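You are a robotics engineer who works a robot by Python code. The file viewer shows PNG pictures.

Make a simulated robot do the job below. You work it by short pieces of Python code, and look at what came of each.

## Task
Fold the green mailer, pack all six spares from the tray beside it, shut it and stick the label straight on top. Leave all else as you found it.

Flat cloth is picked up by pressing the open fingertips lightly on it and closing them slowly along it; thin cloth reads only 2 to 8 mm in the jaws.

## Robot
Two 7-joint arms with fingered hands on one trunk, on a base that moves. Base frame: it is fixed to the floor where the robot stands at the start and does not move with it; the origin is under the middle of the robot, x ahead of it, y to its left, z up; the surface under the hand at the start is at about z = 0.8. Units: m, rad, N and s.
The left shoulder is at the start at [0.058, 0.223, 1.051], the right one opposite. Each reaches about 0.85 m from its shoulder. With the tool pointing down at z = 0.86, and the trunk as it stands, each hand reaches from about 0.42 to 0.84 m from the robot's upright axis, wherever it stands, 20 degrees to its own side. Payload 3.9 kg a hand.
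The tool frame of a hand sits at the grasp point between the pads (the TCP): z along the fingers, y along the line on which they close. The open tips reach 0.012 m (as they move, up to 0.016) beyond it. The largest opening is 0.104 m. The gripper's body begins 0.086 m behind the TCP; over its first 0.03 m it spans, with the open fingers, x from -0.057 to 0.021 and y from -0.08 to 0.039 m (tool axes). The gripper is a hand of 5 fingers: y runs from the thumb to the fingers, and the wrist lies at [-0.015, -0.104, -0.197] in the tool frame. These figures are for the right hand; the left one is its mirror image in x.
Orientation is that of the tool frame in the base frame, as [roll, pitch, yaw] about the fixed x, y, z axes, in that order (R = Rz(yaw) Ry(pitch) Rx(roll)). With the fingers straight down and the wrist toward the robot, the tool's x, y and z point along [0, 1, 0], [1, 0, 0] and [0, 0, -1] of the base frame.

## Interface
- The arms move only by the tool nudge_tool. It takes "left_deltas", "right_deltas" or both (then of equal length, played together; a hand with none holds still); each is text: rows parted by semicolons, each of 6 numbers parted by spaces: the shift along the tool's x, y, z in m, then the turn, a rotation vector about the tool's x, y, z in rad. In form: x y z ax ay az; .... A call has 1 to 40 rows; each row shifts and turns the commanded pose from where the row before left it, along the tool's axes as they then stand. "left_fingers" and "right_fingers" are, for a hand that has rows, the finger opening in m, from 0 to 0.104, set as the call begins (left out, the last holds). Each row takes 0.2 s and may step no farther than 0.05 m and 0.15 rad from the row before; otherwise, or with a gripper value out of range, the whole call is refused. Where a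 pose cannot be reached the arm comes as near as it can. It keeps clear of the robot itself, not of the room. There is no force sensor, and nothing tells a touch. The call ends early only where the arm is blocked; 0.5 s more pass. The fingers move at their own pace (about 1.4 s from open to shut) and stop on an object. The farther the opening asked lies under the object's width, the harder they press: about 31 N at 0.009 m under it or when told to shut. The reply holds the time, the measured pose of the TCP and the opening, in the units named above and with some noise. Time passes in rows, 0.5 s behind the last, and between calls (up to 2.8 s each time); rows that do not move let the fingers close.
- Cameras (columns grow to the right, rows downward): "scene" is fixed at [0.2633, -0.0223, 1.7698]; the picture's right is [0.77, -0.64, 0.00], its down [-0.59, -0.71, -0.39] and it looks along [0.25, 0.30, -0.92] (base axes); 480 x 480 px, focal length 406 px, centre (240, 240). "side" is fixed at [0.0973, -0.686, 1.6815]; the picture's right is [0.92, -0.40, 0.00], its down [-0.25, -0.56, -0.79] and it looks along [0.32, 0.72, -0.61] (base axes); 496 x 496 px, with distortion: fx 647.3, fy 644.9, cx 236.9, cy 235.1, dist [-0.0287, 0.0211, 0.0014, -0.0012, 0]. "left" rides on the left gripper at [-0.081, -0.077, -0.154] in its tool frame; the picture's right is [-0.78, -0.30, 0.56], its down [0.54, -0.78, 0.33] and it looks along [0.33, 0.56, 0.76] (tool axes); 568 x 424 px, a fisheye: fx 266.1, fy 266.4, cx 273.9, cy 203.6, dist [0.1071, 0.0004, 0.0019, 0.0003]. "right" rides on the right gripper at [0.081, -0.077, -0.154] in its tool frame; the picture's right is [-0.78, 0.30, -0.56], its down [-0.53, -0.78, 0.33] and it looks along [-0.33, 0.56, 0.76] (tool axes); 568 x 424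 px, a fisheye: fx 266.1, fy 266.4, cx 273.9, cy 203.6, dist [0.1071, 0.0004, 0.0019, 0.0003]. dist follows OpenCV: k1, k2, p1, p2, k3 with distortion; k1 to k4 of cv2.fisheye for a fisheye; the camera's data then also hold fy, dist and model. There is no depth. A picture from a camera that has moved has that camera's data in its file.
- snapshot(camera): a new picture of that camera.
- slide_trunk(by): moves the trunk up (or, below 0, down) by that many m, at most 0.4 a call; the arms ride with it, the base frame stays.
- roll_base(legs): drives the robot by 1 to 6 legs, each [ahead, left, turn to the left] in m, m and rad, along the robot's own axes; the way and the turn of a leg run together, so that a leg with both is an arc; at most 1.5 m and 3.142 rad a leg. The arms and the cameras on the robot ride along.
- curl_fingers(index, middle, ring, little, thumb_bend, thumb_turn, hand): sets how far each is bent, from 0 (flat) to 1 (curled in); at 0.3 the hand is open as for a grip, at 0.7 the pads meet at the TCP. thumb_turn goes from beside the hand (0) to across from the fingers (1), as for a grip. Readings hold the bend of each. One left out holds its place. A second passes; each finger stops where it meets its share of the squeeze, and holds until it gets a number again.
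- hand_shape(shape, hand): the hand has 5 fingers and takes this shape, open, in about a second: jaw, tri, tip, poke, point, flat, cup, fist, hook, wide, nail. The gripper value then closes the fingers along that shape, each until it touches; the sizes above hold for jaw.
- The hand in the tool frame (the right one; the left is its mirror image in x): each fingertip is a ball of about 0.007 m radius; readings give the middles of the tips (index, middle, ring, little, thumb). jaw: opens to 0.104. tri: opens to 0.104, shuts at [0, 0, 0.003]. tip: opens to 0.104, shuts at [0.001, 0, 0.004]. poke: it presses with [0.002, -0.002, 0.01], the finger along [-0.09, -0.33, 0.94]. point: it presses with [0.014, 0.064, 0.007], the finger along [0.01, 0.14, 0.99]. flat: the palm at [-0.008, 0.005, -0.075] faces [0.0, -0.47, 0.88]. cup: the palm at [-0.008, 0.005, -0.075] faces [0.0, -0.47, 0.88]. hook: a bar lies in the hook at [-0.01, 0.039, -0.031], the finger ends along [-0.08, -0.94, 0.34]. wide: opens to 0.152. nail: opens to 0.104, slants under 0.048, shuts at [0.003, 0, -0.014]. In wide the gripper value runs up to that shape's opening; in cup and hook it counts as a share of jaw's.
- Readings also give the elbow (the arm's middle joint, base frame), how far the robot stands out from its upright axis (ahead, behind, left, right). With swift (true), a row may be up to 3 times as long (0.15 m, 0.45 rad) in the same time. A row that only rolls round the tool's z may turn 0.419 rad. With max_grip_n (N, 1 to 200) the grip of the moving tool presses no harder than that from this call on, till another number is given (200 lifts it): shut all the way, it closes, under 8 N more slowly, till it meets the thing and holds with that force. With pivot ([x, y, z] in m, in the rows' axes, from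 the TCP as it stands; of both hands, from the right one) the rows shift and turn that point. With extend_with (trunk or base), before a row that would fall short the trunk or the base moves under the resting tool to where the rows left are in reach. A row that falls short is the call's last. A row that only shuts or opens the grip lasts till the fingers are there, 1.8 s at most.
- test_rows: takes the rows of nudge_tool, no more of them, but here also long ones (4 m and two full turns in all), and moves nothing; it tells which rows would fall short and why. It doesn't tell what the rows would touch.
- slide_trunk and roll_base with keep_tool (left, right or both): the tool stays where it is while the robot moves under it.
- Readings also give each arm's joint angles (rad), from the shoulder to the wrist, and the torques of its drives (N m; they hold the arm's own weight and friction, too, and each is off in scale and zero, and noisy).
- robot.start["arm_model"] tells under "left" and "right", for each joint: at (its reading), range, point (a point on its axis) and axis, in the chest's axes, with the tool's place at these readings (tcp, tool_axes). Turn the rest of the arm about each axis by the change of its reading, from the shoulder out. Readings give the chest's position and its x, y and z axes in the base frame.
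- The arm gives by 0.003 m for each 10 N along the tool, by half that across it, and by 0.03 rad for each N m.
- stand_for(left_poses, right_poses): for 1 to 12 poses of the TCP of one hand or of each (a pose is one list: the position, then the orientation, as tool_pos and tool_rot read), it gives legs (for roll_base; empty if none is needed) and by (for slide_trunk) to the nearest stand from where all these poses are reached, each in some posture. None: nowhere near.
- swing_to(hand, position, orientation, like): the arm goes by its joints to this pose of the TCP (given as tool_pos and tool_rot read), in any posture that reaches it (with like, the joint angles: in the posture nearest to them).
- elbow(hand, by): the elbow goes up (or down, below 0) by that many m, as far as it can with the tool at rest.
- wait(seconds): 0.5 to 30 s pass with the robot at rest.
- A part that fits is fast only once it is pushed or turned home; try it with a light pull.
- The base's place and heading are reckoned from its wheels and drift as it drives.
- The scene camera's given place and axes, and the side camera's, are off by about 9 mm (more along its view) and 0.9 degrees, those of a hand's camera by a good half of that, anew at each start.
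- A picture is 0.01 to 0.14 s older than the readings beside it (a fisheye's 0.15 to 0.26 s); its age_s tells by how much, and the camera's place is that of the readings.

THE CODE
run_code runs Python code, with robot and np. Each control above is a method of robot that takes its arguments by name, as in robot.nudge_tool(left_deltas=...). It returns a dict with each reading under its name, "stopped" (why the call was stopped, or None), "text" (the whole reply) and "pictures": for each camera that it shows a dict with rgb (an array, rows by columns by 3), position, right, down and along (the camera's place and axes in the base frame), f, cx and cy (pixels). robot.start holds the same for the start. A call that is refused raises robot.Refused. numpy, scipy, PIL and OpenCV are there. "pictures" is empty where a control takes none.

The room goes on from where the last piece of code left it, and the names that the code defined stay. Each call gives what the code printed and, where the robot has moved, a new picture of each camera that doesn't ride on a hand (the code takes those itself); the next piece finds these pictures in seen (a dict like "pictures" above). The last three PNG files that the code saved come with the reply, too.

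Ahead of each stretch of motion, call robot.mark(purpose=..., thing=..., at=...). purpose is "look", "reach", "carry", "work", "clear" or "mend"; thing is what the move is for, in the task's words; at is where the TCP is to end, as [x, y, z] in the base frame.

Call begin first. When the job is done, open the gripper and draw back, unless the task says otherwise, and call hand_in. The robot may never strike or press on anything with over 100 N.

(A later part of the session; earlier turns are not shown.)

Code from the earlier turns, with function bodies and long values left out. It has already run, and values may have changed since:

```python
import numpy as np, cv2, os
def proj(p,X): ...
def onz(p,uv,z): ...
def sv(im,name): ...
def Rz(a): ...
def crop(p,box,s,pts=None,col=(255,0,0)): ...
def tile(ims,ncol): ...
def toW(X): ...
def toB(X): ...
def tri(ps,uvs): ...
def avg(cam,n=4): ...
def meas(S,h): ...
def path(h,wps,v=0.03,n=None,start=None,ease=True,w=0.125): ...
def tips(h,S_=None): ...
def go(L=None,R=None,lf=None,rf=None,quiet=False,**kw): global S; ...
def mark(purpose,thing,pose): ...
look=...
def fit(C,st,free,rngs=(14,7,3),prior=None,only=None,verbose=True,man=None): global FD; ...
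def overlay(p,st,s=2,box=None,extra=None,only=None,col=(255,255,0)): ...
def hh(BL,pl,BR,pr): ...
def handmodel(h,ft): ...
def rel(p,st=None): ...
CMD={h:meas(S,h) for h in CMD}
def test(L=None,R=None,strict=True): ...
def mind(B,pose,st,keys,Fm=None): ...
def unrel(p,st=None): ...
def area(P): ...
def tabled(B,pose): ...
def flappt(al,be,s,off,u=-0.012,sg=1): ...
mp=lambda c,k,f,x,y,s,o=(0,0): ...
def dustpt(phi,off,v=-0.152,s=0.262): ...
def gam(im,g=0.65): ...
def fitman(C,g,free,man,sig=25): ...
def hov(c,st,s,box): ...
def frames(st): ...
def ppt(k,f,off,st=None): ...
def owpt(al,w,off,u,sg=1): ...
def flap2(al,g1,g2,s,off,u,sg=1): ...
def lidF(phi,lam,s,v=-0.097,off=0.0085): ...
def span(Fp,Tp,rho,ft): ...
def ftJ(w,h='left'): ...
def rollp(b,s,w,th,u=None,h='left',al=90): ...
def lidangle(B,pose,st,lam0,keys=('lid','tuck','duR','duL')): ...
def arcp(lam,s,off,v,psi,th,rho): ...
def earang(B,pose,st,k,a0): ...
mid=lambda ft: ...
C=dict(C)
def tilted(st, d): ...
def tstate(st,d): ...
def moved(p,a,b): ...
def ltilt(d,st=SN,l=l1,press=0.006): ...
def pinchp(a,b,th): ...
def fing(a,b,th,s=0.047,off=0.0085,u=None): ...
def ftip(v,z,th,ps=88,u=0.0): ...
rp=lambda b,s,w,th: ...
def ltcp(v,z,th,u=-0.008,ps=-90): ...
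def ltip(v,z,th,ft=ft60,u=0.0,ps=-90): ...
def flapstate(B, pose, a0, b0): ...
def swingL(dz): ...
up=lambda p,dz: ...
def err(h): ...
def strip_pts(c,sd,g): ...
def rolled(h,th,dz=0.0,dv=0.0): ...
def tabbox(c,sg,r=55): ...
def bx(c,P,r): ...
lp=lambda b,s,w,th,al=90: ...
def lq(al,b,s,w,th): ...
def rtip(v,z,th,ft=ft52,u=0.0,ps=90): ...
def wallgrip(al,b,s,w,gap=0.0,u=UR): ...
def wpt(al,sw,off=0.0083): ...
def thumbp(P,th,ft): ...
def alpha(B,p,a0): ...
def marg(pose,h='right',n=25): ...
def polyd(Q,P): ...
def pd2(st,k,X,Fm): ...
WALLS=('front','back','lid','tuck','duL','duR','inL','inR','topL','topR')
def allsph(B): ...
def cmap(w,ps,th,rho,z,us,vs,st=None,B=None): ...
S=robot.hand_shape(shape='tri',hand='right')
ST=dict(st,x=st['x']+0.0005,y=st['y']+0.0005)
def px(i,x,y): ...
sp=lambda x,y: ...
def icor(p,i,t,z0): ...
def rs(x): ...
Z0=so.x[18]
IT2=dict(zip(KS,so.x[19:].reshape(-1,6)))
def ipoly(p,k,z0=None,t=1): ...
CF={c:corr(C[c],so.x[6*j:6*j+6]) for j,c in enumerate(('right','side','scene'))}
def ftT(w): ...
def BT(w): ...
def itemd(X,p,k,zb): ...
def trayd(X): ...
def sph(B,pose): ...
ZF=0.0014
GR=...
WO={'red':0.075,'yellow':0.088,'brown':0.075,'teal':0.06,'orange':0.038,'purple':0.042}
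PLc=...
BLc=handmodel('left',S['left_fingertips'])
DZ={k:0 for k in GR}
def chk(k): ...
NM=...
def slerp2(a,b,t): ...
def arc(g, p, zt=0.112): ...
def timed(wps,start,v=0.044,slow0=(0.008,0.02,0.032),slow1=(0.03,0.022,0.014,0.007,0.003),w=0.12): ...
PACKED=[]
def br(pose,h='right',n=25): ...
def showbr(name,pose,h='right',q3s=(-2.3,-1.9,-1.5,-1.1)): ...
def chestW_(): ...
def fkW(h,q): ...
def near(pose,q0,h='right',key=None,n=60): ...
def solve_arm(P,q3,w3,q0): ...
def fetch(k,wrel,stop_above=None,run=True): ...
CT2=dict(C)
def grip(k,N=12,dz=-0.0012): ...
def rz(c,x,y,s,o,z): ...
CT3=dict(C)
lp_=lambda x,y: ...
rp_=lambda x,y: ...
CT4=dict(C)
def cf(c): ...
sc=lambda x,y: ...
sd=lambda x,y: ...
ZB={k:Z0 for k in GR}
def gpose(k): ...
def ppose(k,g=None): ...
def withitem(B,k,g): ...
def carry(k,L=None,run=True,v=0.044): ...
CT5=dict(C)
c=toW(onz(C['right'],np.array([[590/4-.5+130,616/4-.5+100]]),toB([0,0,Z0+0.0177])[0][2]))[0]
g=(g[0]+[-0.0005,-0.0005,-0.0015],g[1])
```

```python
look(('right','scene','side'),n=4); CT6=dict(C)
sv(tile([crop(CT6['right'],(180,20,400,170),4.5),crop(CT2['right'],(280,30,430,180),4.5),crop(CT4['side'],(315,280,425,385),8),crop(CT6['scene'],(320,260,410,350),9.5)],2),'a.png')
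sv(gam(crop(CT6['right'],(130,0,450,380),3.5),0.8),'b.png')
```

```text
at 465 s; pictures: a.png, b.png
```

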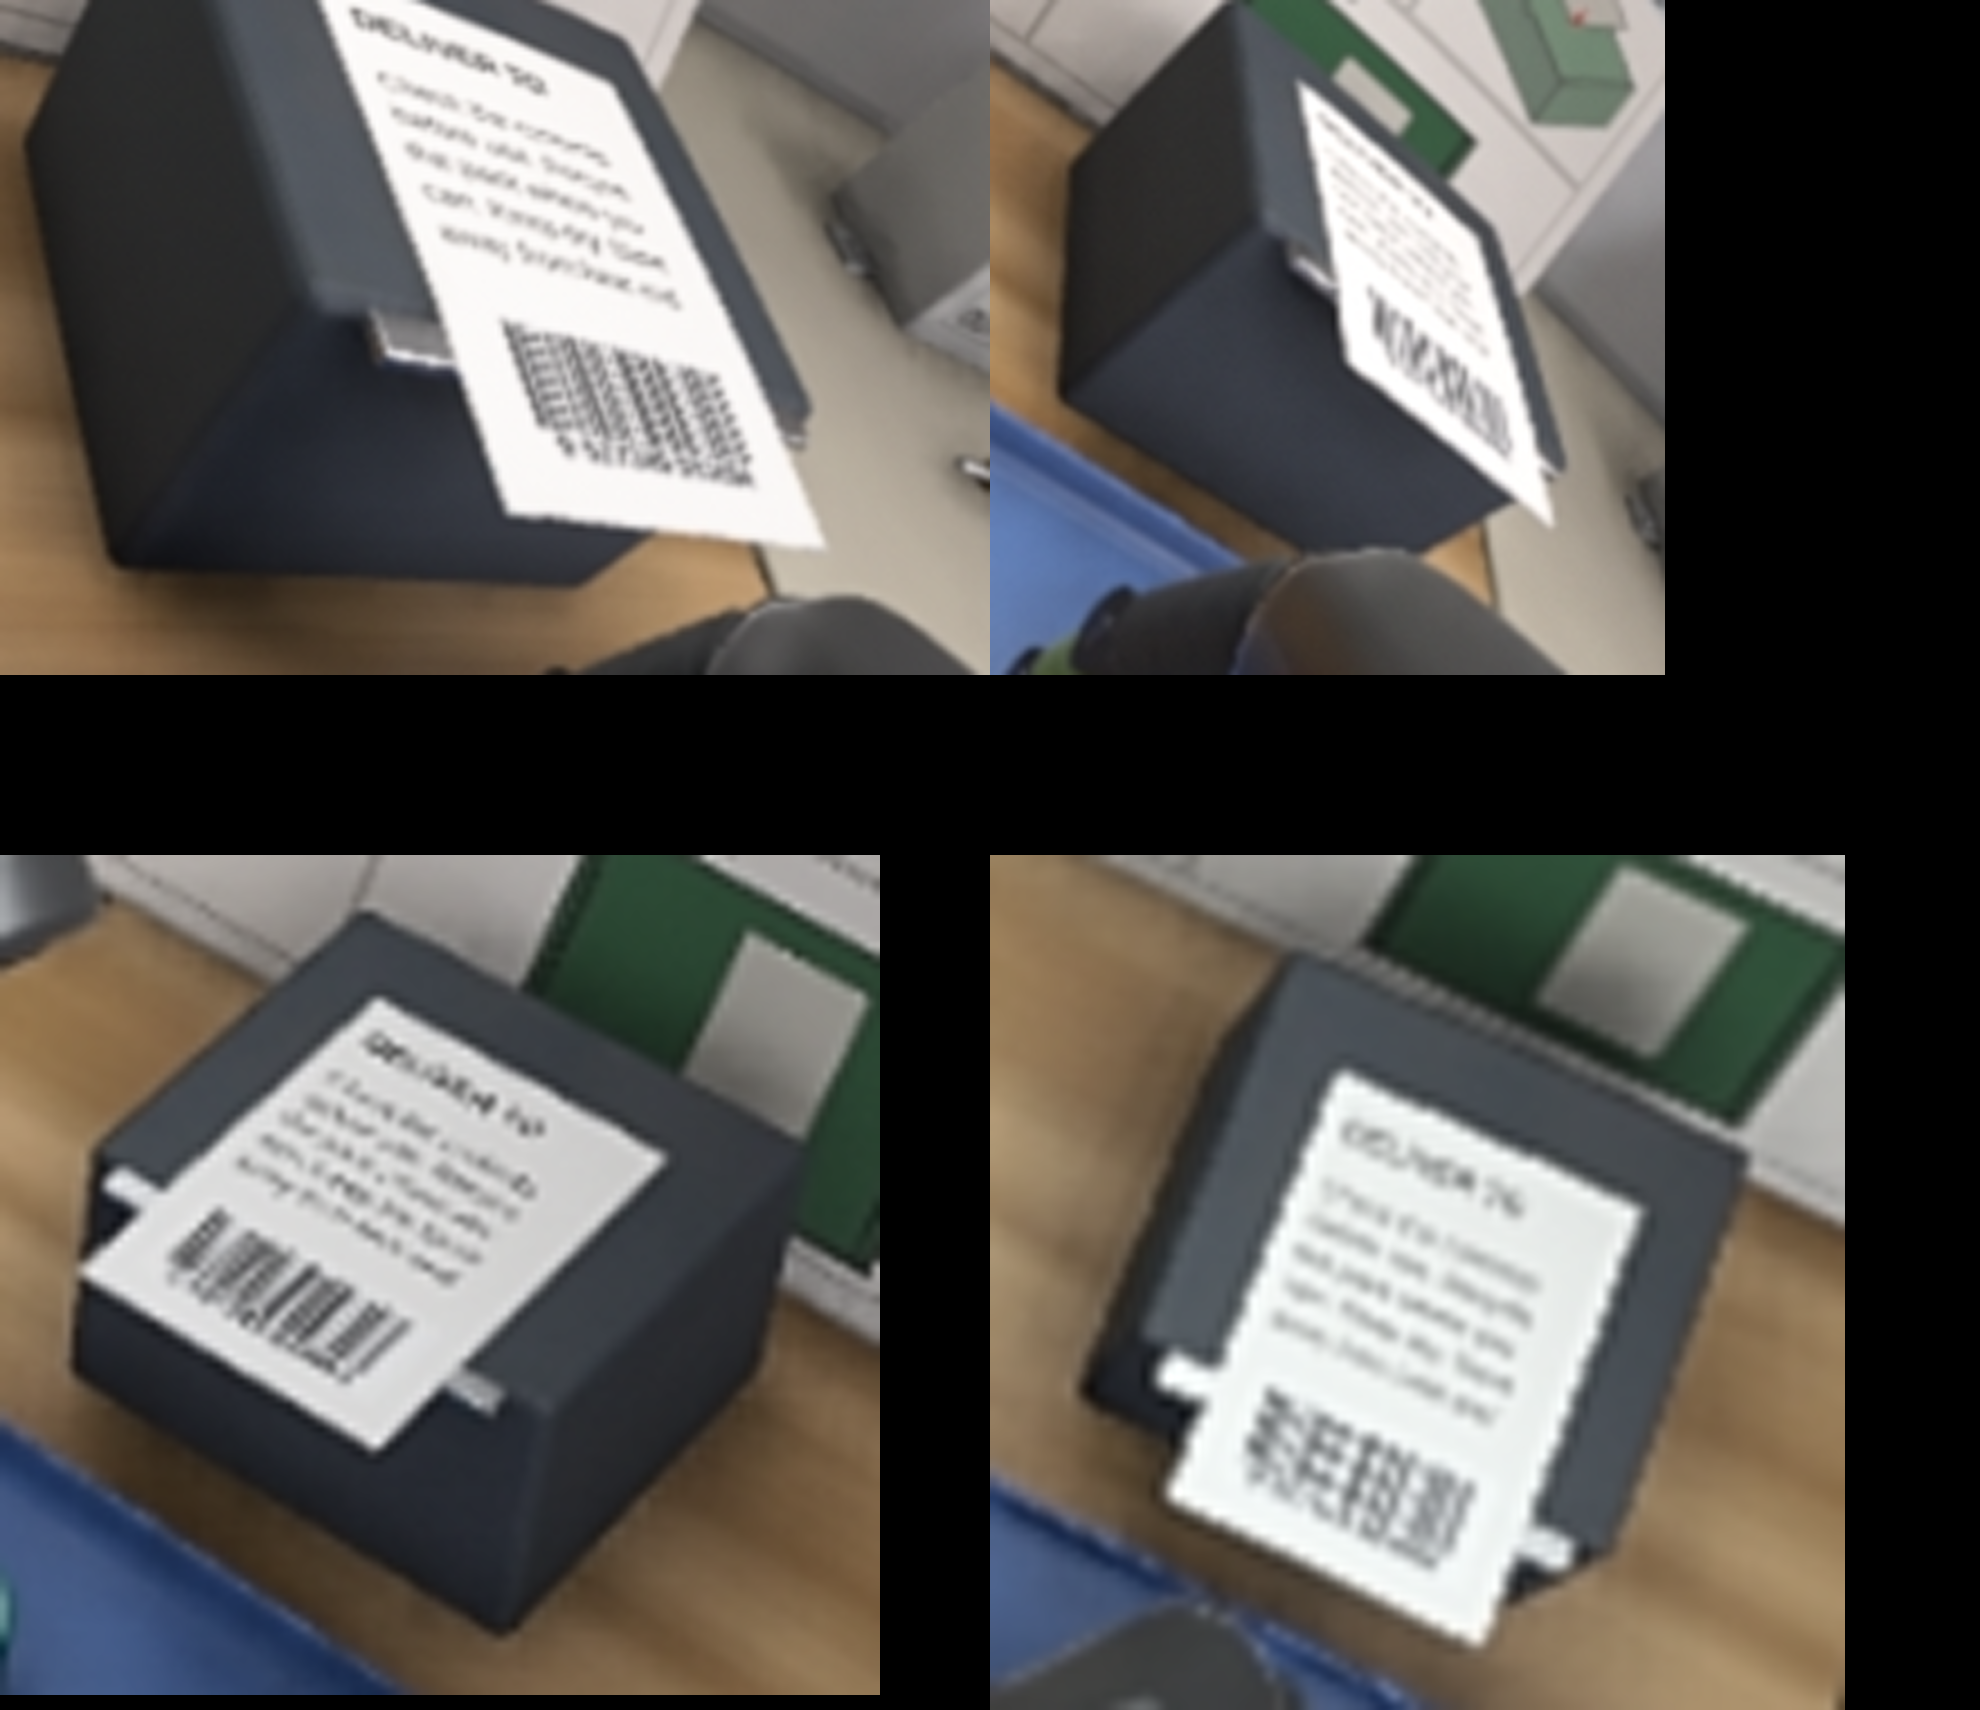

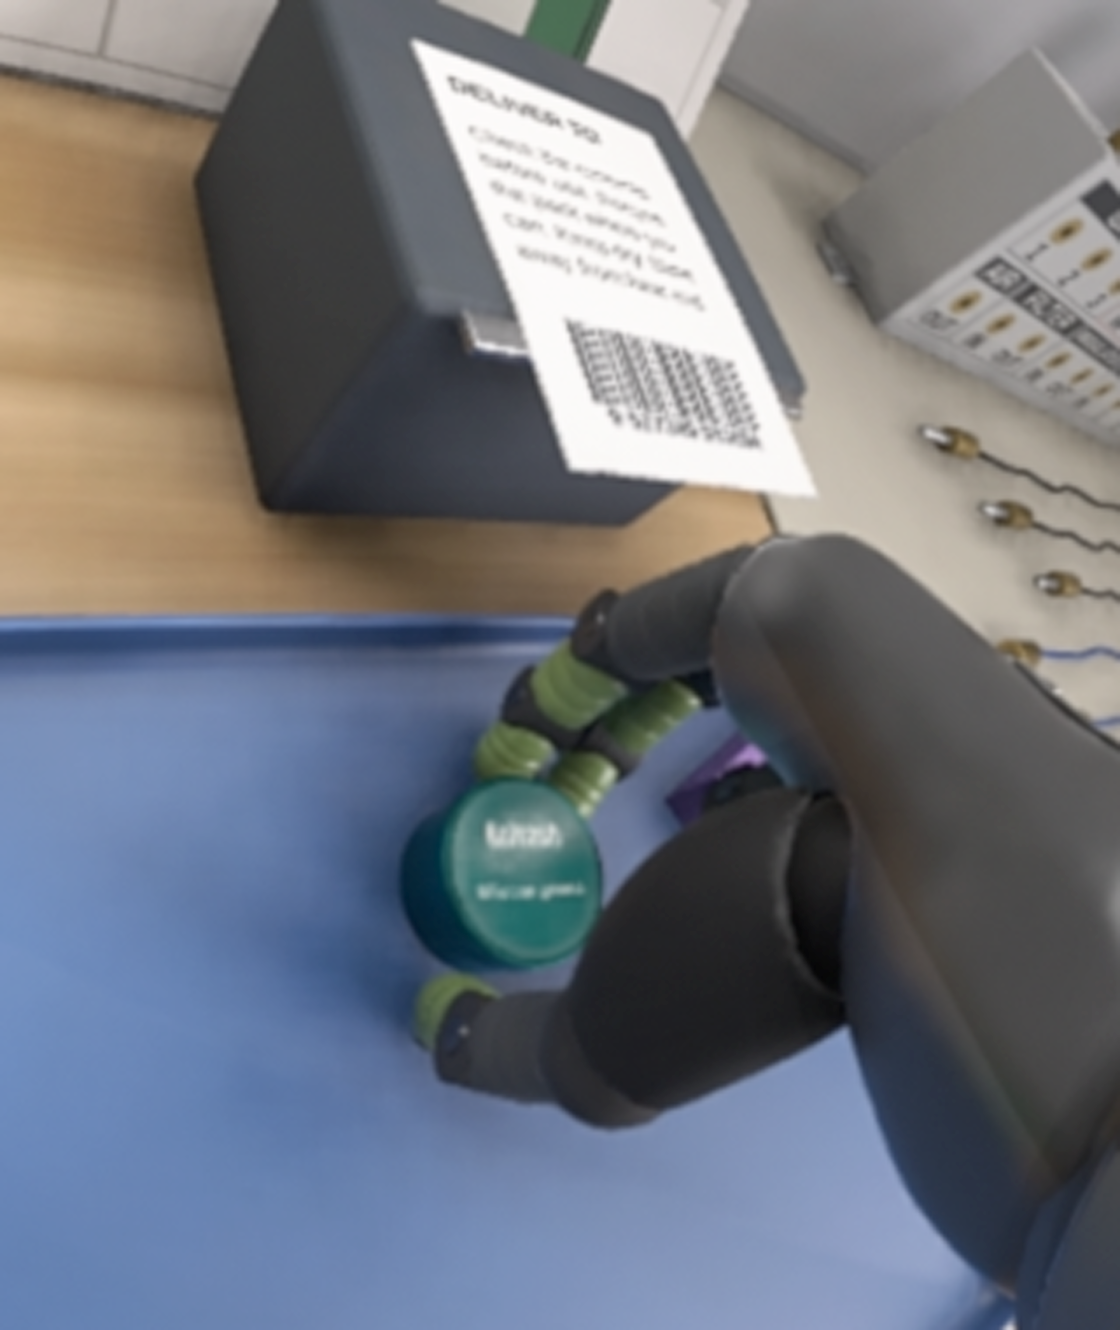

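```python
tp=tips('right')[[0,1,4]]; print(proj(C['right'],toB(tp)).round(1), S['right_fingertips'], S['right_bend'])
c=toW(onz(C['right'],np.array([[522/3.5-.5+130,872/3.5-.5]]),toB([0,0,0.022])[0][2]))[0]; print(c.round(4))
def cfp(p,c): q=dict(CF[c]); q['rgb']=p['rgb']; return q
f6=lambda x,y:np.array([[x/3.5-.5+130,y/3.5-.5]]); f2=lambda x,y:np.array([[(x-990)/4.5-.5+280,y/4.5-.5+30]]); fs=lambda x,y:np.array([[x/8-.5+315,(y-855)/8-.5+280]]); fc=lambda x,y:np.array([[(x-990)/9.5-.5+320,(y-855)/9.5-.5+260]])
cams4=[CT6['right'],CT2['right'],CF['side'],CF['scene']]
PT={'BL':((412,39),(1297,79),(378,994),(1342,1068)),'BR':((651,136),(1483,240),(669,1158),(1645,1211)),'FR':((818,496),(1554,528),(377,1453),(1482,1649)),'FL':((567,471),(1348,364),(77,1272),(1163,1497)),
'dFLt':((415,302),(1262,222),(96,1150),(1143,1337)),'dFRt':((805,385),(1567,467),(548,1402),(1612,1555)),'dFLb':((268,510),(1062,402),(74,1372),(1082,1397)),'bar':((468,350),(1294,262),(103,1188),(1155,1380))}
LB={}
for k,v in PT.items():
    X,e=tri(cams4,[f(*p) for f,p in zip((f6,f2,fs,fc),v)]); LB[k]=toW(X)[0]; X2,e2=tri(cams4[:2],[f(*p) for f,p in zip((f6,f2),v)]); print(k,LB[k].round(4),e,toW(X2)[0].round(4),e2)
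print([round(float(np.linalg.norm(LB[a]-LB[b])),4) for a,b in(('BL','BR'),('FL','FR'),('BL','FL'),('BR','FR'))])
```

```text
[[273.1 221.7]
 [289.1 233.9]
 [261.2 286.8]] [[0.0091, 0.0221, 0.0029], [-0.0081, 0.0218, 0.0045], [-0.0247, -0.0068, -0.0563], [-0.0362, -0.009, -0.0615], [0.0001, -0.0262, 0.004]] [0.58, 0.58, 0.95, 0.96, 0.57, 1.0]
[ 0.0128 -0.4816  0.022 ]
BL [ 0.1899 -0.4701  0.0732] [2.0, 1.6, 0.8, 0.9] [ 0.1807 -0.466   0.0765] [1.5, 1.5]
BR [ 0.1914 -0.5477  0.0741] [1.2, 0.5, 0.7, 1.1] [ 0.1844 -0.5425  0.0765] [0.1, 0.1]
FR [ 0.0769 -0.5518  0.0725] [0.7, 0.8, 0.5, 0.8] [ 0.0753 -0.5494  0.0735] [0.5, 0.5]
FL [ 0.0734 -0.4743  0.0721] [1.0, 0.4, 0.5, 0.6] [ 0.0717 -0.4733  0.0729] [0.4, 0.4]
dFLt [ 0.107  -0.4538  0.07  ] [0.7, 1.0, 1.1, 1.3] [ 0.1059 -0.4531  0.0702] [0.6, 0.6]
dFRt [ 0.1123 -0.57    0.0722] [0.7, 0.9, 1.5, 1.2] [ 0.1107 -0.5682  0.0723] [0.4, 0.4]
dFLb [ 0.1075 -0.4543 -0.0016] [1.1, 1.2, 0.9, 1.1] [ 0.1067 -0.4539 -0.0015] [1.0, 1.0]
bar [ 0.0984 -0.4618  0.0706] [1.4, 0.6, 0.6, 0.5] [ 0.0948 -0.4596  0.0725] [0.6, 0.6]
[0.0776, 0.0776, 0.1166, 0.1145]
at 465 s; pictures: none, as the robot has not moved
```

```python
g=up(CMD['right'],0.0045); mark('reach',NM['teal'],g); go(R=[g,g],rf=0.012,max_grip_n=10,quiet=True); print(S['right_gripper_width'],err('right').round(4),tips('right')[[0,1,4]].round(4),S['right_fingertips'])
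look(('right',),n=2); sv(gam(crop(C['right'],(220,180,340,320),7),0.7),'b.png')
```

```text
0.0322 [-0.0002  0.0018  0.0018] [[ 0.0335 -0.4886  0.0166]
 [ 0.023  -0.5017  0.0154]
 [-0.0101 -0.4663  0.0161]] [[0.0091, 0.0221, 0.0029], [-0.0077, 0.0219, 0.0041], [-0.0249, -0.0066, -0.0621], [-0.0363, -0.008, -0.068], [-0.0002, -0.026, 0.0026]]
at 465 s; pictures: scene, side, b.png
```

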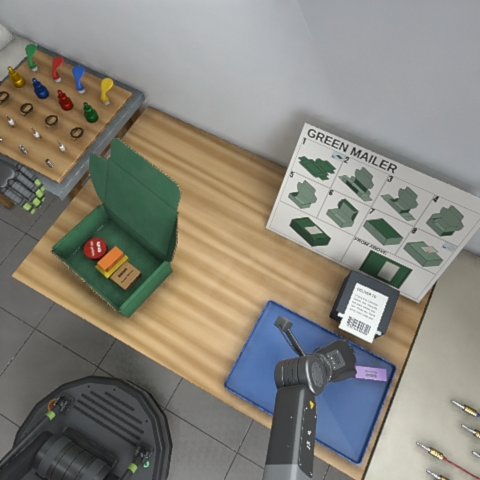

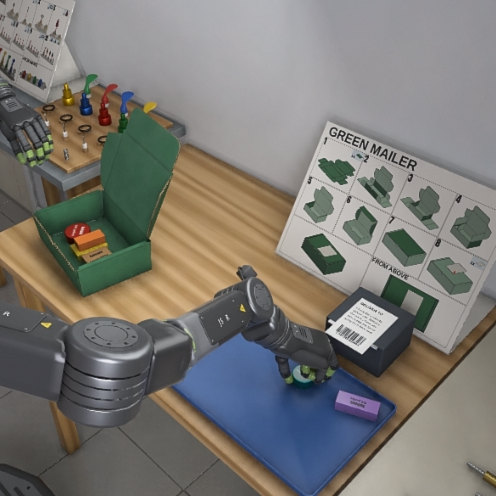

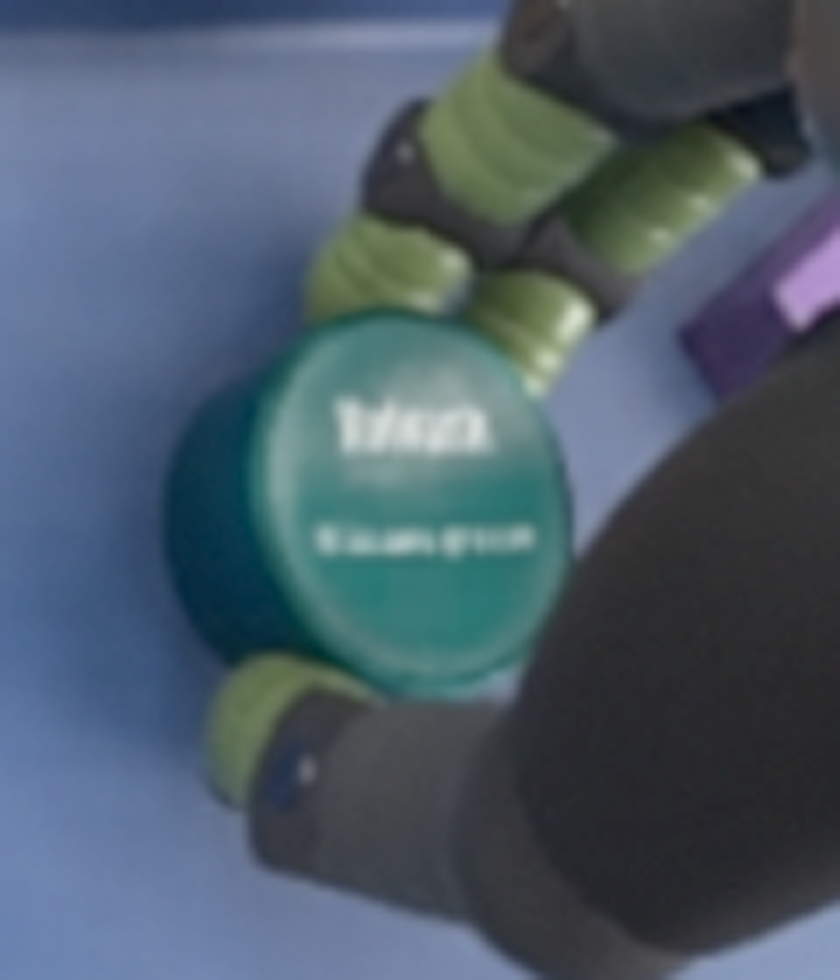

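```python
LC=np.array([0.1305,-0.5095,0.073]); LA=2.2
def boxd(X,c,a,h):
    Q=(X[:,:3]-c)@Rz(np.radians(a)); return np.linalg.norm(np.maximum(abs(Q)-h,0),axis=1)-X[:,3]
def labd(X): return boxd(X,LC,LA,np.array([0.0575,0.039,0.0005]))
def disd(X): return np.minimum(boxd(X,np.array([0.163,-0.509,0.035]),LA,np.array([0.055,0.059,0.0365])),boxd(X,np.array([0.103,-0.511,0.0705]),LA,np.array([0.006,0.05,0.0015])))
ZB['teal']=0.006; PLc['teal']=(-0.007,0.062,15,ZF+0.0195+0.0008)
gm=(meas(S,'right')[0],CMD['right'][1]); Ra=timed(arc(CMD['right'],ppose('teal',gm)),CMD['right']); B=handmodel('right',S['right_fingertips'])
d=[round(float(labd(sph(B,q)).min()),4) for q in Ra[:8]]; print(d); assert min(d)>0.005
carry('teal',v=0.042)
look(('left','right'),n=2); sv(tile([gam(crop(C['left'],(120,30,420,330),3.2),0.7),gam(crop(C['right'],(100,60,420,380),3),0.7)],2),'a.png')
```

```text
[0.0172, 0.012, 0.0196, 0.0429, 0.0773, 0.1171, 0.1586, 0.201]
teal 22 box (0.0186, 'index', 'inL') left (0.047, 'index', 'cam') tray [0.018, 0.033, 0.051, 0.065, 0.072, 0.064]
err [-0.0026  0.0032  0.0003] w 0.0109 [[0.0085, 0.0133, 0.005], [-0.009, 0.0132, 0.0035], [0.0002, -0.0151, 0.0035]]
at 470 s; pictures: scene, side, a.png
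```

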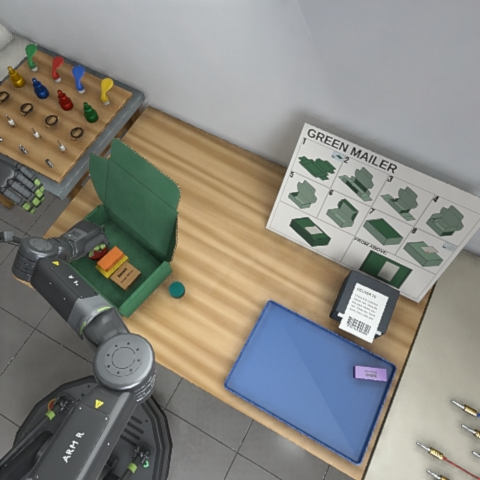

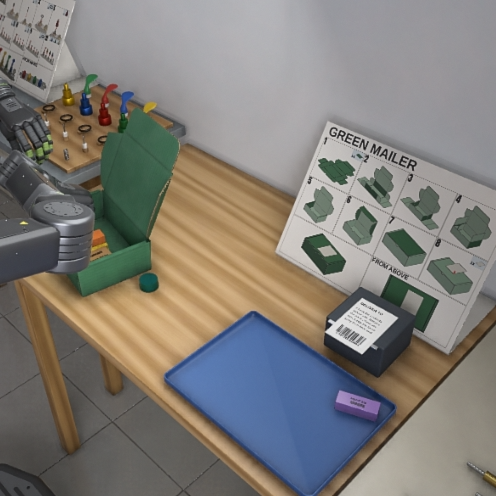

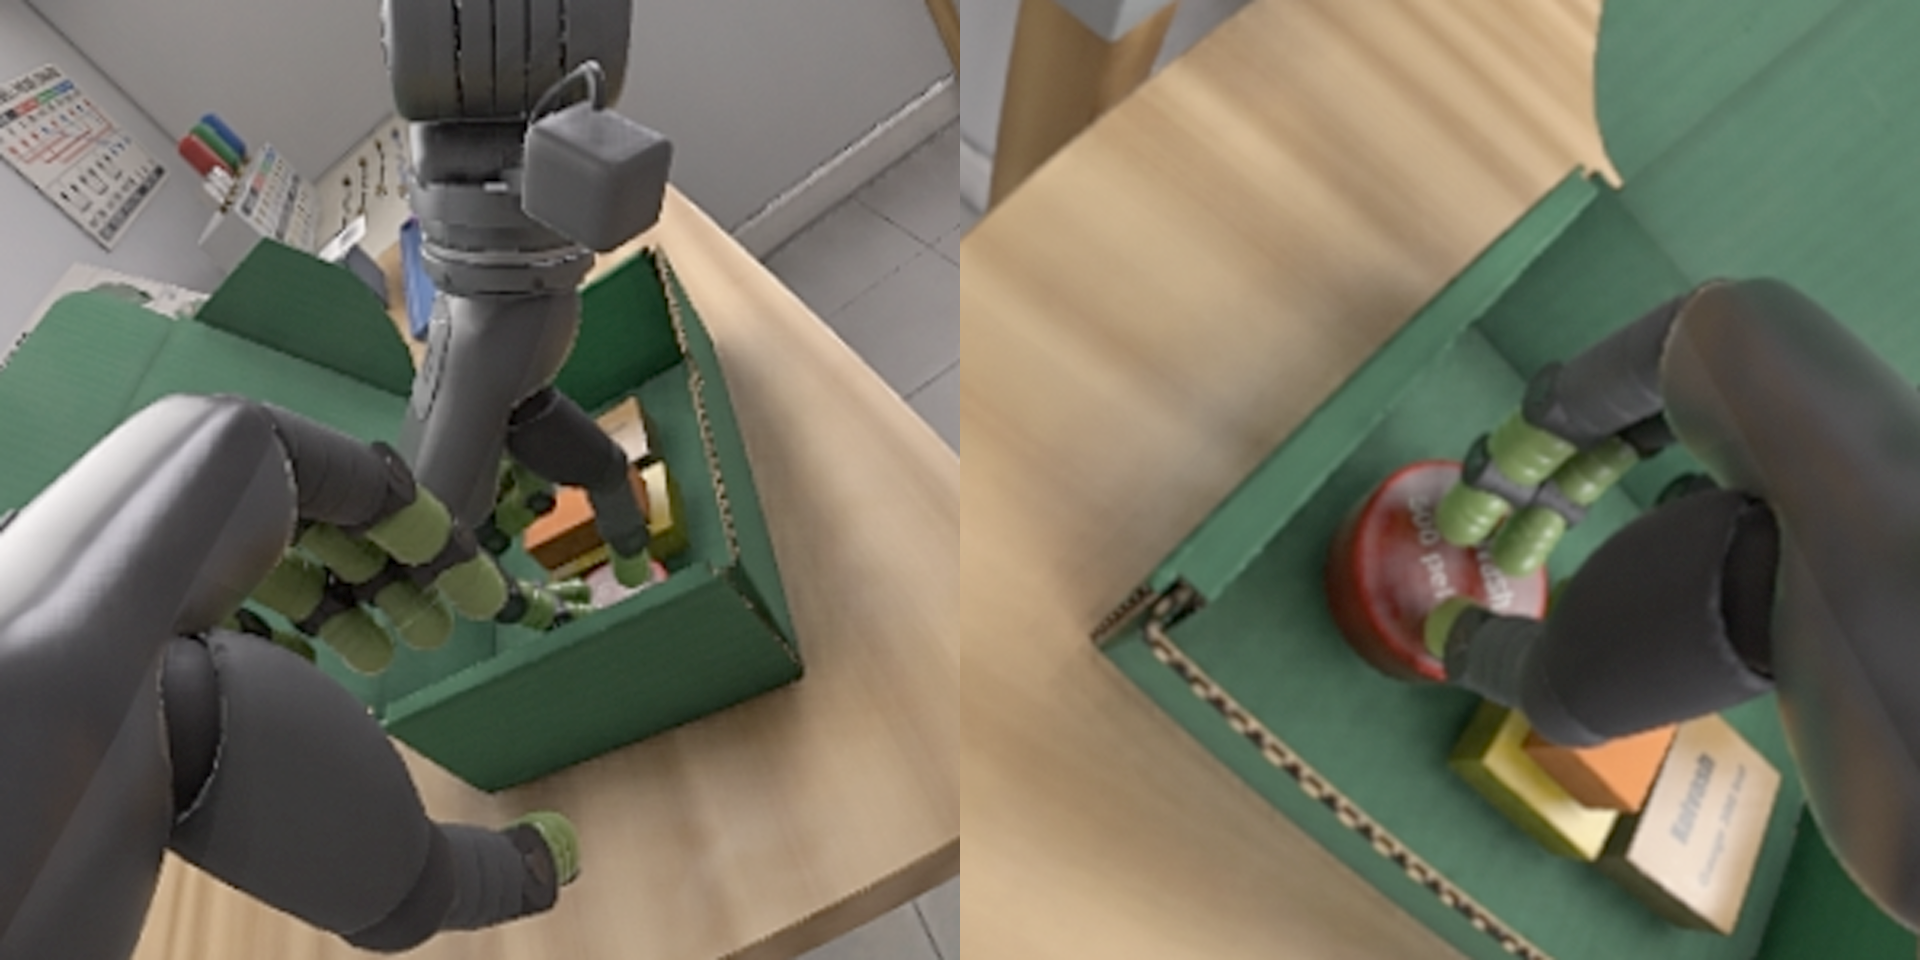

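```python
PACKED.remove('teal')
look(('scene','side','left','right'),n=4)
st=fit(C,dict(ST),['x','y','yaw','back','front','lid','duR'],rngs=(8,5,3),prior={'back':3,'front':3,'x':0.005},only=('base','front','back','lid','tuck','duL','duR','outL','outR'))
sv(tile([crop(C['scene'],(155,268,199,312),20),crop(C['side'],(127,260,171,304),20)],2),'a.png')
```

```text
fit {'scene': 103, 'side': 71, 'left': 87, 'right': 47} med 0.28 x=-33.2(0.7) y=71.2(0.5) yaw=-11.5(0.1) back=83.9(0.6) front=84.4(0.6) lid=-20.7(0.7) duR=46.9(0.7)
at 470 s; pictures: a.png
```

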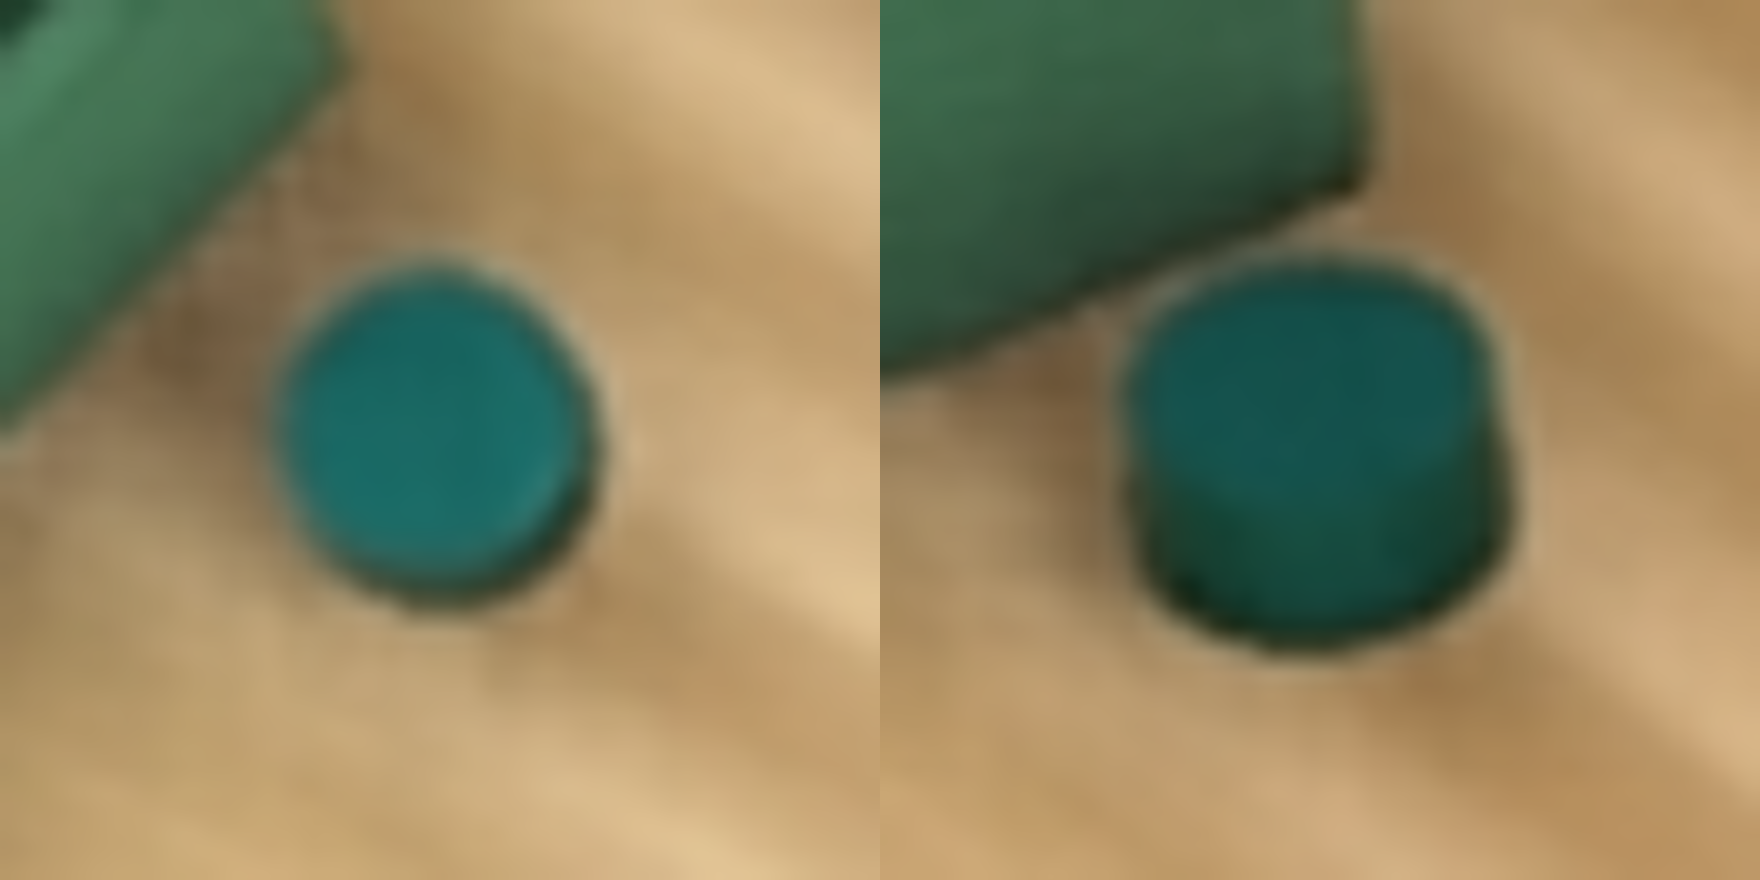

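```python
sc=lambda x,y:np.array([[x/20-.5+155,y/20-.5+268]]); sd=lambda x,y:np.array([[(x-880)/20-.5+127,y/20-.5+260]])
X,e=tri([cf('scene'),cf('side')],[sc(428,420),sd(1310,382)]); c=toW(X)[0]; print(c.round(4),e,unrel(c).round(4))
ZB['teal']=-0.001; IT2['teal'][:2]=c[:2]-[0.001,0.0005]; DZ['teal']=-0.0025
for ps in(-20,-10,0,15,30,45,60):
    for rho in(0,6):
        GR['teal']=(ps+ST['yaw'],0,rho,0.04); g=gpose('teal'); B=BT(0.058)
        print(ps,rho,[mind(B,up(g,dz),ST,WALLS+('outR',)) for dz in(0,0.03,0.06)])
```

```text
[-0.0156 -0.0977  0.0183] [0.1, 0.1] [ 0.0493 -0.1634  0.0183]
-20 0 [(0.0148, 'thumb', 'outR'), (0.0088, 'palm', 'duR'), (0.0017, 'palm', 'duR')]
-20 6 [(0.0216, 'thumb', 'outR'), (0.0173, 'palm', 'duR'), (0.0098, 'palm', 'duR')]
-10 0 [(0.0167, 'palm', 'duR'), (0.0063, 'palm', 'duR'), (-0.0013, 'palm', 'duR')]
-10 6 [(0.0245, 'palm', 'duR'), (0.0142, 'palm', 'duR'), (0.0063, 'palm', 'duR')]
0 0 [(0.0151, 'palm', 'duR'), (0.0032, 'palm', 'duR'), (-0.0037, 'palm', 'duR')]
0 6 [(0.0223, 'palm', 'duR'), (0.0108, 'palm', 'duR'), (0.0029, 'palm', 'duR')]
15 0 [(0.0112, 'palm', 'duR'), (-0.0004, 'palm', 'duR'), (-0.0054, 'palm', 'duR')]
15 6 [(0.0175, 'palm', 'duR'), (0.0058, 'palm', 'duR'), (-0.0016, 'palm', 'duR')]
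30 0 [(0.0055, 'index', 'outR'), (-0.0015, 'palm', 'duR'), (-0.0093, 'index', 'duR')]
30 6 [(0.0082, 'index', 'outR'), (0.0015, 'palm', 'duR'), (-0.0071, 'index', 'duR')]
45 0 [(-0.0069, 'index', 'outR'), (-0.0069, 'index', 'outR'), (-0.0087, 'index', 'duR')]
45 6 [(-0.0038, 'index', 'outR'), (-0.0038, 'index', 'outR'), (-0.0095, 'index', 'duR')]
60 0 [(-0.0094, 'index', 'outR'), (-0.0088, 'index', 'topR'), (-0.0105, 'middle', 'duR')]
60 6 [(-0.0087, 'index', 'outR'), (-0.009, 'index', 'topR'), (-0.0065, 'middle', 'duR')]
at 470 s; pictures: none, as the robot has not moved
```

```python
GR['teal']=(-10+ST['yaw'],0,3,0.04); WO['teal']=0.058; g=gpose('teal'); c0=CMD['right']; dub=Rz(np.radians(ST['yaw']))@[1,0,0]; dvb=Rz(np.radians(ST['yaw']))@[0,1,0]
sl=lambda t:slerp2(c0[1],g[1],t)
hvT=(g[0]-dub*0.004-dvb*0.002+[0,0,0.026],g[1])
W_=[(c0[0]+[0,0,0.035],sl(0.02)),(rel((-0.012,0.03,0.103)),sl(0.2)),(rel((-0.015,-0.06,0.116)),sl(0.55)),(rel((-0.008,-0.145,0.108)),sl(0.9)),(rel((0.016,-0.17,0.072)),g[1]),hvT]
Ra=timed(W_,c0,slow0=(0.012,0.028),slow1=(0.025,0.014,0.005),w=0.135,v=0.04)
d=[mind(BT(0.058),q,ST,WALLS+('outR',)) for q in Ra]; print(len(Ra),d,[round(float(itemd(sph(BT(0.058),q),IT2['teal'],'teal',-0.001).min()),3) for q in Ra[-5:]]); assert min(d)[0]>0.011
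test(R=Ra); mark('mend',NM['teal'],Ra[-1]); go(R=Ra,rf=0.058)
look(('right',),n=3)
sv(overlay(C['right'],ST,5.2,(150,110,380,330),extra=[ipoly(IT2['teal'],'teal',z0=-0.001,t=t) for t in(0,1)]),'a.png')
```

```text
12 [(0.0181, 'index', 'inL'), (0.023, 'index', 'inL'), (0.0347, 'thumb_tip', 'front'), (0.0397, 'thumb_tip', 'front'), (0.0424, 'thumb_tip', 'front'), (0.0366, 'middle_tip', 'topR'), (0.022, 'middle', 'duR'), (0.0192, 'index', 'duR'), (0.0251, 'index', 'duR'), (0.0193, 'palm', 'duR'), (0.0152, 'palm', 'duR'), (0.0143, 'palm', 'duR')] [0.072, 0.042, 0.022, 0.014, 0.012]
t 472.8 stopped None chest [-0.57   0.016  0.39 ] [-0.305, 0.086]
left [-0.037   0.2788  0.151 ] [-91.3  18.1  -0.1] err mm [0.1 1.6 1. ] mrad [-1.  2. -1.] w 0.049 jaw [0.51, 0.51, 0.5, 0.51, 0.51, 1.0] 
   q [1.131, 0.826, -0.972, 1.112, 2.135, -1.491, -1.429] tau [14.91, 4.86, 6.43, 2.37, 1.01, 0.08, 0.01] elb [-0.32  0.47  0.29]
right [-0.0221 -0.1001  0.0363] [-21.1  -0.2   2.6] err mm [-1.2 -0.6 -0.1] mrad [-5.  6.  4.] w 0.057 tri [0.47, 0.48, 0.95, 0.96, 0.49, 1.0] 
   q [1.22, 0.541, -1.553, 1.702, 0.572, -1.421, 1.67] tau [17.83, 0.51, 5.42, 1.84, -0.92, 0.15, 0.08] elb [-0.26 -0.36  0.28]
at 473 s; pictures: scene, side, a.png
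```

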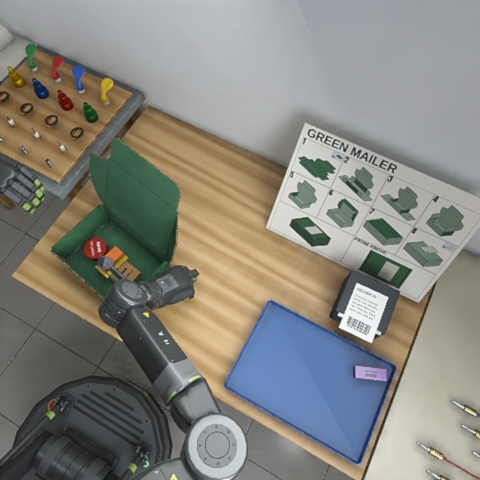

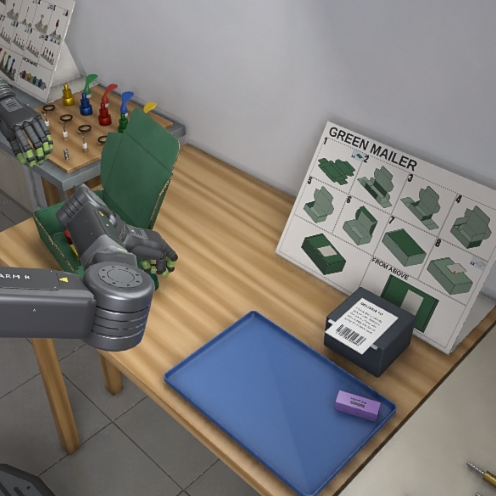

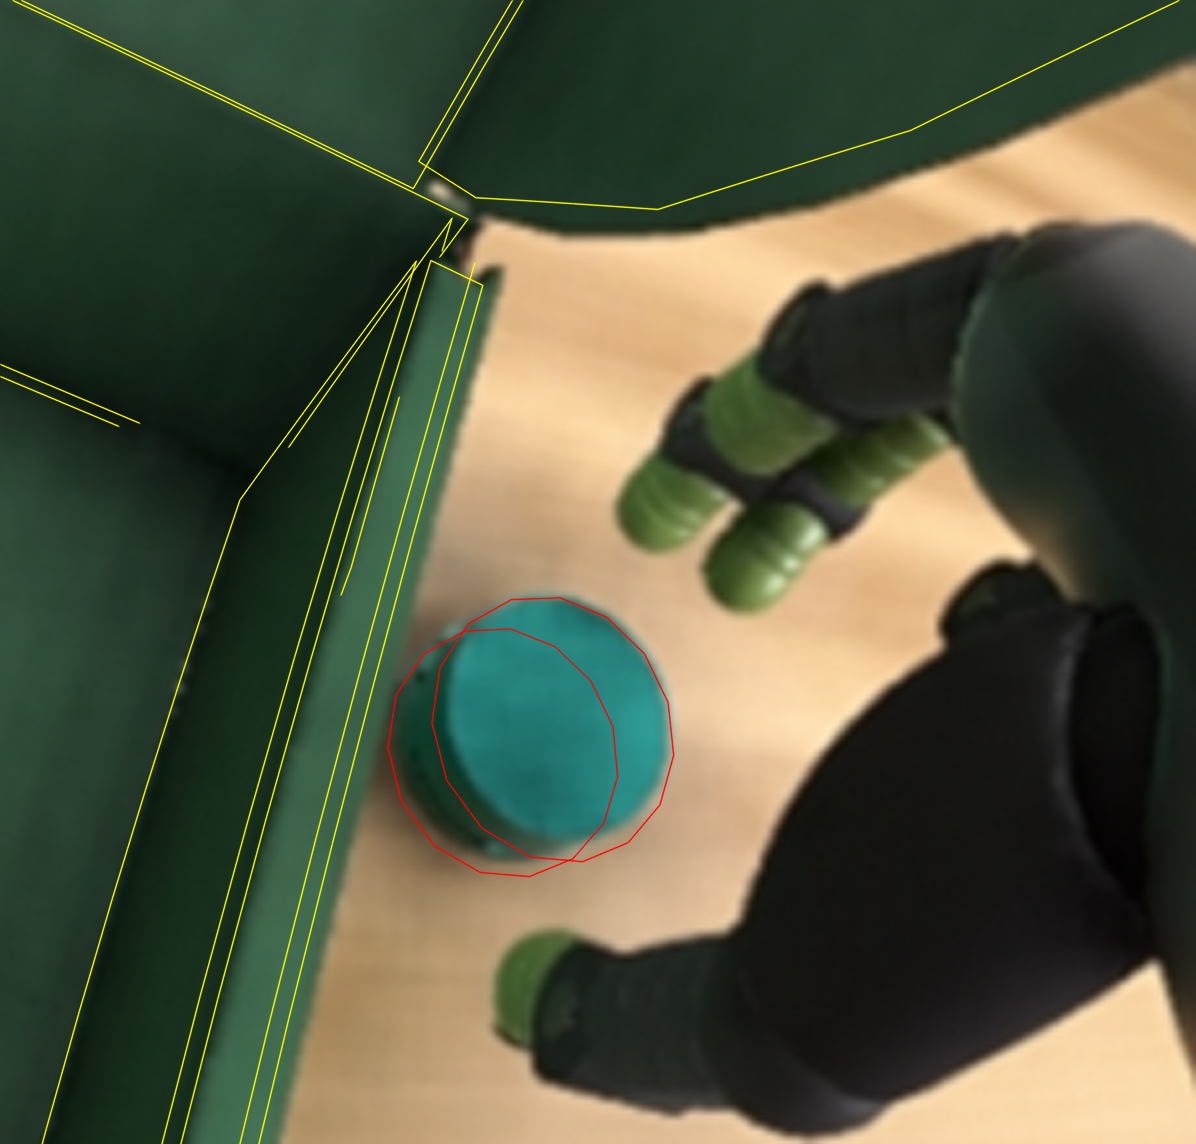

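```python
IT2['teal'][:2]+=dub[:2]*0.0016+dvb[:2]*0.0003; g=gpose('teal'); g=(g[0]+[0.0008,0,-0.0003],g[1])
Ra=path('right',[g],n=4); test(R=Ra); mark('mend',NM['teal'],g); go(R=Ra,quiet=True); print(err('right').round(4),tips('right')[[0,1,4]].round(4))
def snapR(box=(220,180,340,320),s=5.5): return gam(crop(avg('right',2),box,s),0.7)
def pr_(): print(S['time'],S['right_gripper_width'],np.array(S['right_fingertips'])[[0,1,4]].tolist(),meas(S,'right')[0].round(4))
go(R=[g],rf=0.0,max_grip_n=10,quiet=True); pr_(); ims=[snapR()]
g1=up(g,0.012); go(R=path('right',[g1],n=3),quiet=True); pr_(); ims+=[snapR()]
S=robot.wait(seconds=1.0); pr_(); ims+=[snapR()]
for im in ims:
    for x in range(0,im.shape[1],55): im[::4,x]=(255,0,0)
    for y in range(0,im.shape[0],55): im[y,::4]=(255,0,0)
sv(tile(ims,3),'a.png')
```

```text
[-0.0026  0.0019  0.0019] [[ 0.0203 -0.1007  0.0074]
 [ 0.0129 -0.1173  0.0072]
 [-0.0504 -0.0827  0.0093]]
476.3 0.0316 [[0.0092, 0.0227, 0.0045], [-0.009, 0.0234, 0.0042], [0.0003, -0.0258, 0.003]] [-0.0157 -0.0967  0.0108]
477.2 0.0318 [[0.0092, 0.0227, 0.0045], [-0.009, 0.0234, 0.0042], [0.0003, -0.0258, 0.003]] [-0.0149 -0.0986  0.021 ]
478.2 0.0318 [[0.0092, 0.0227, 0.0045], [-0.009, 0.0234, 0.0042], [0.0003, -0.0258, 0.003]] [-0.0147 -0.0986  0.0208]
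at 478 s; pictures: scene, side, a.png
```

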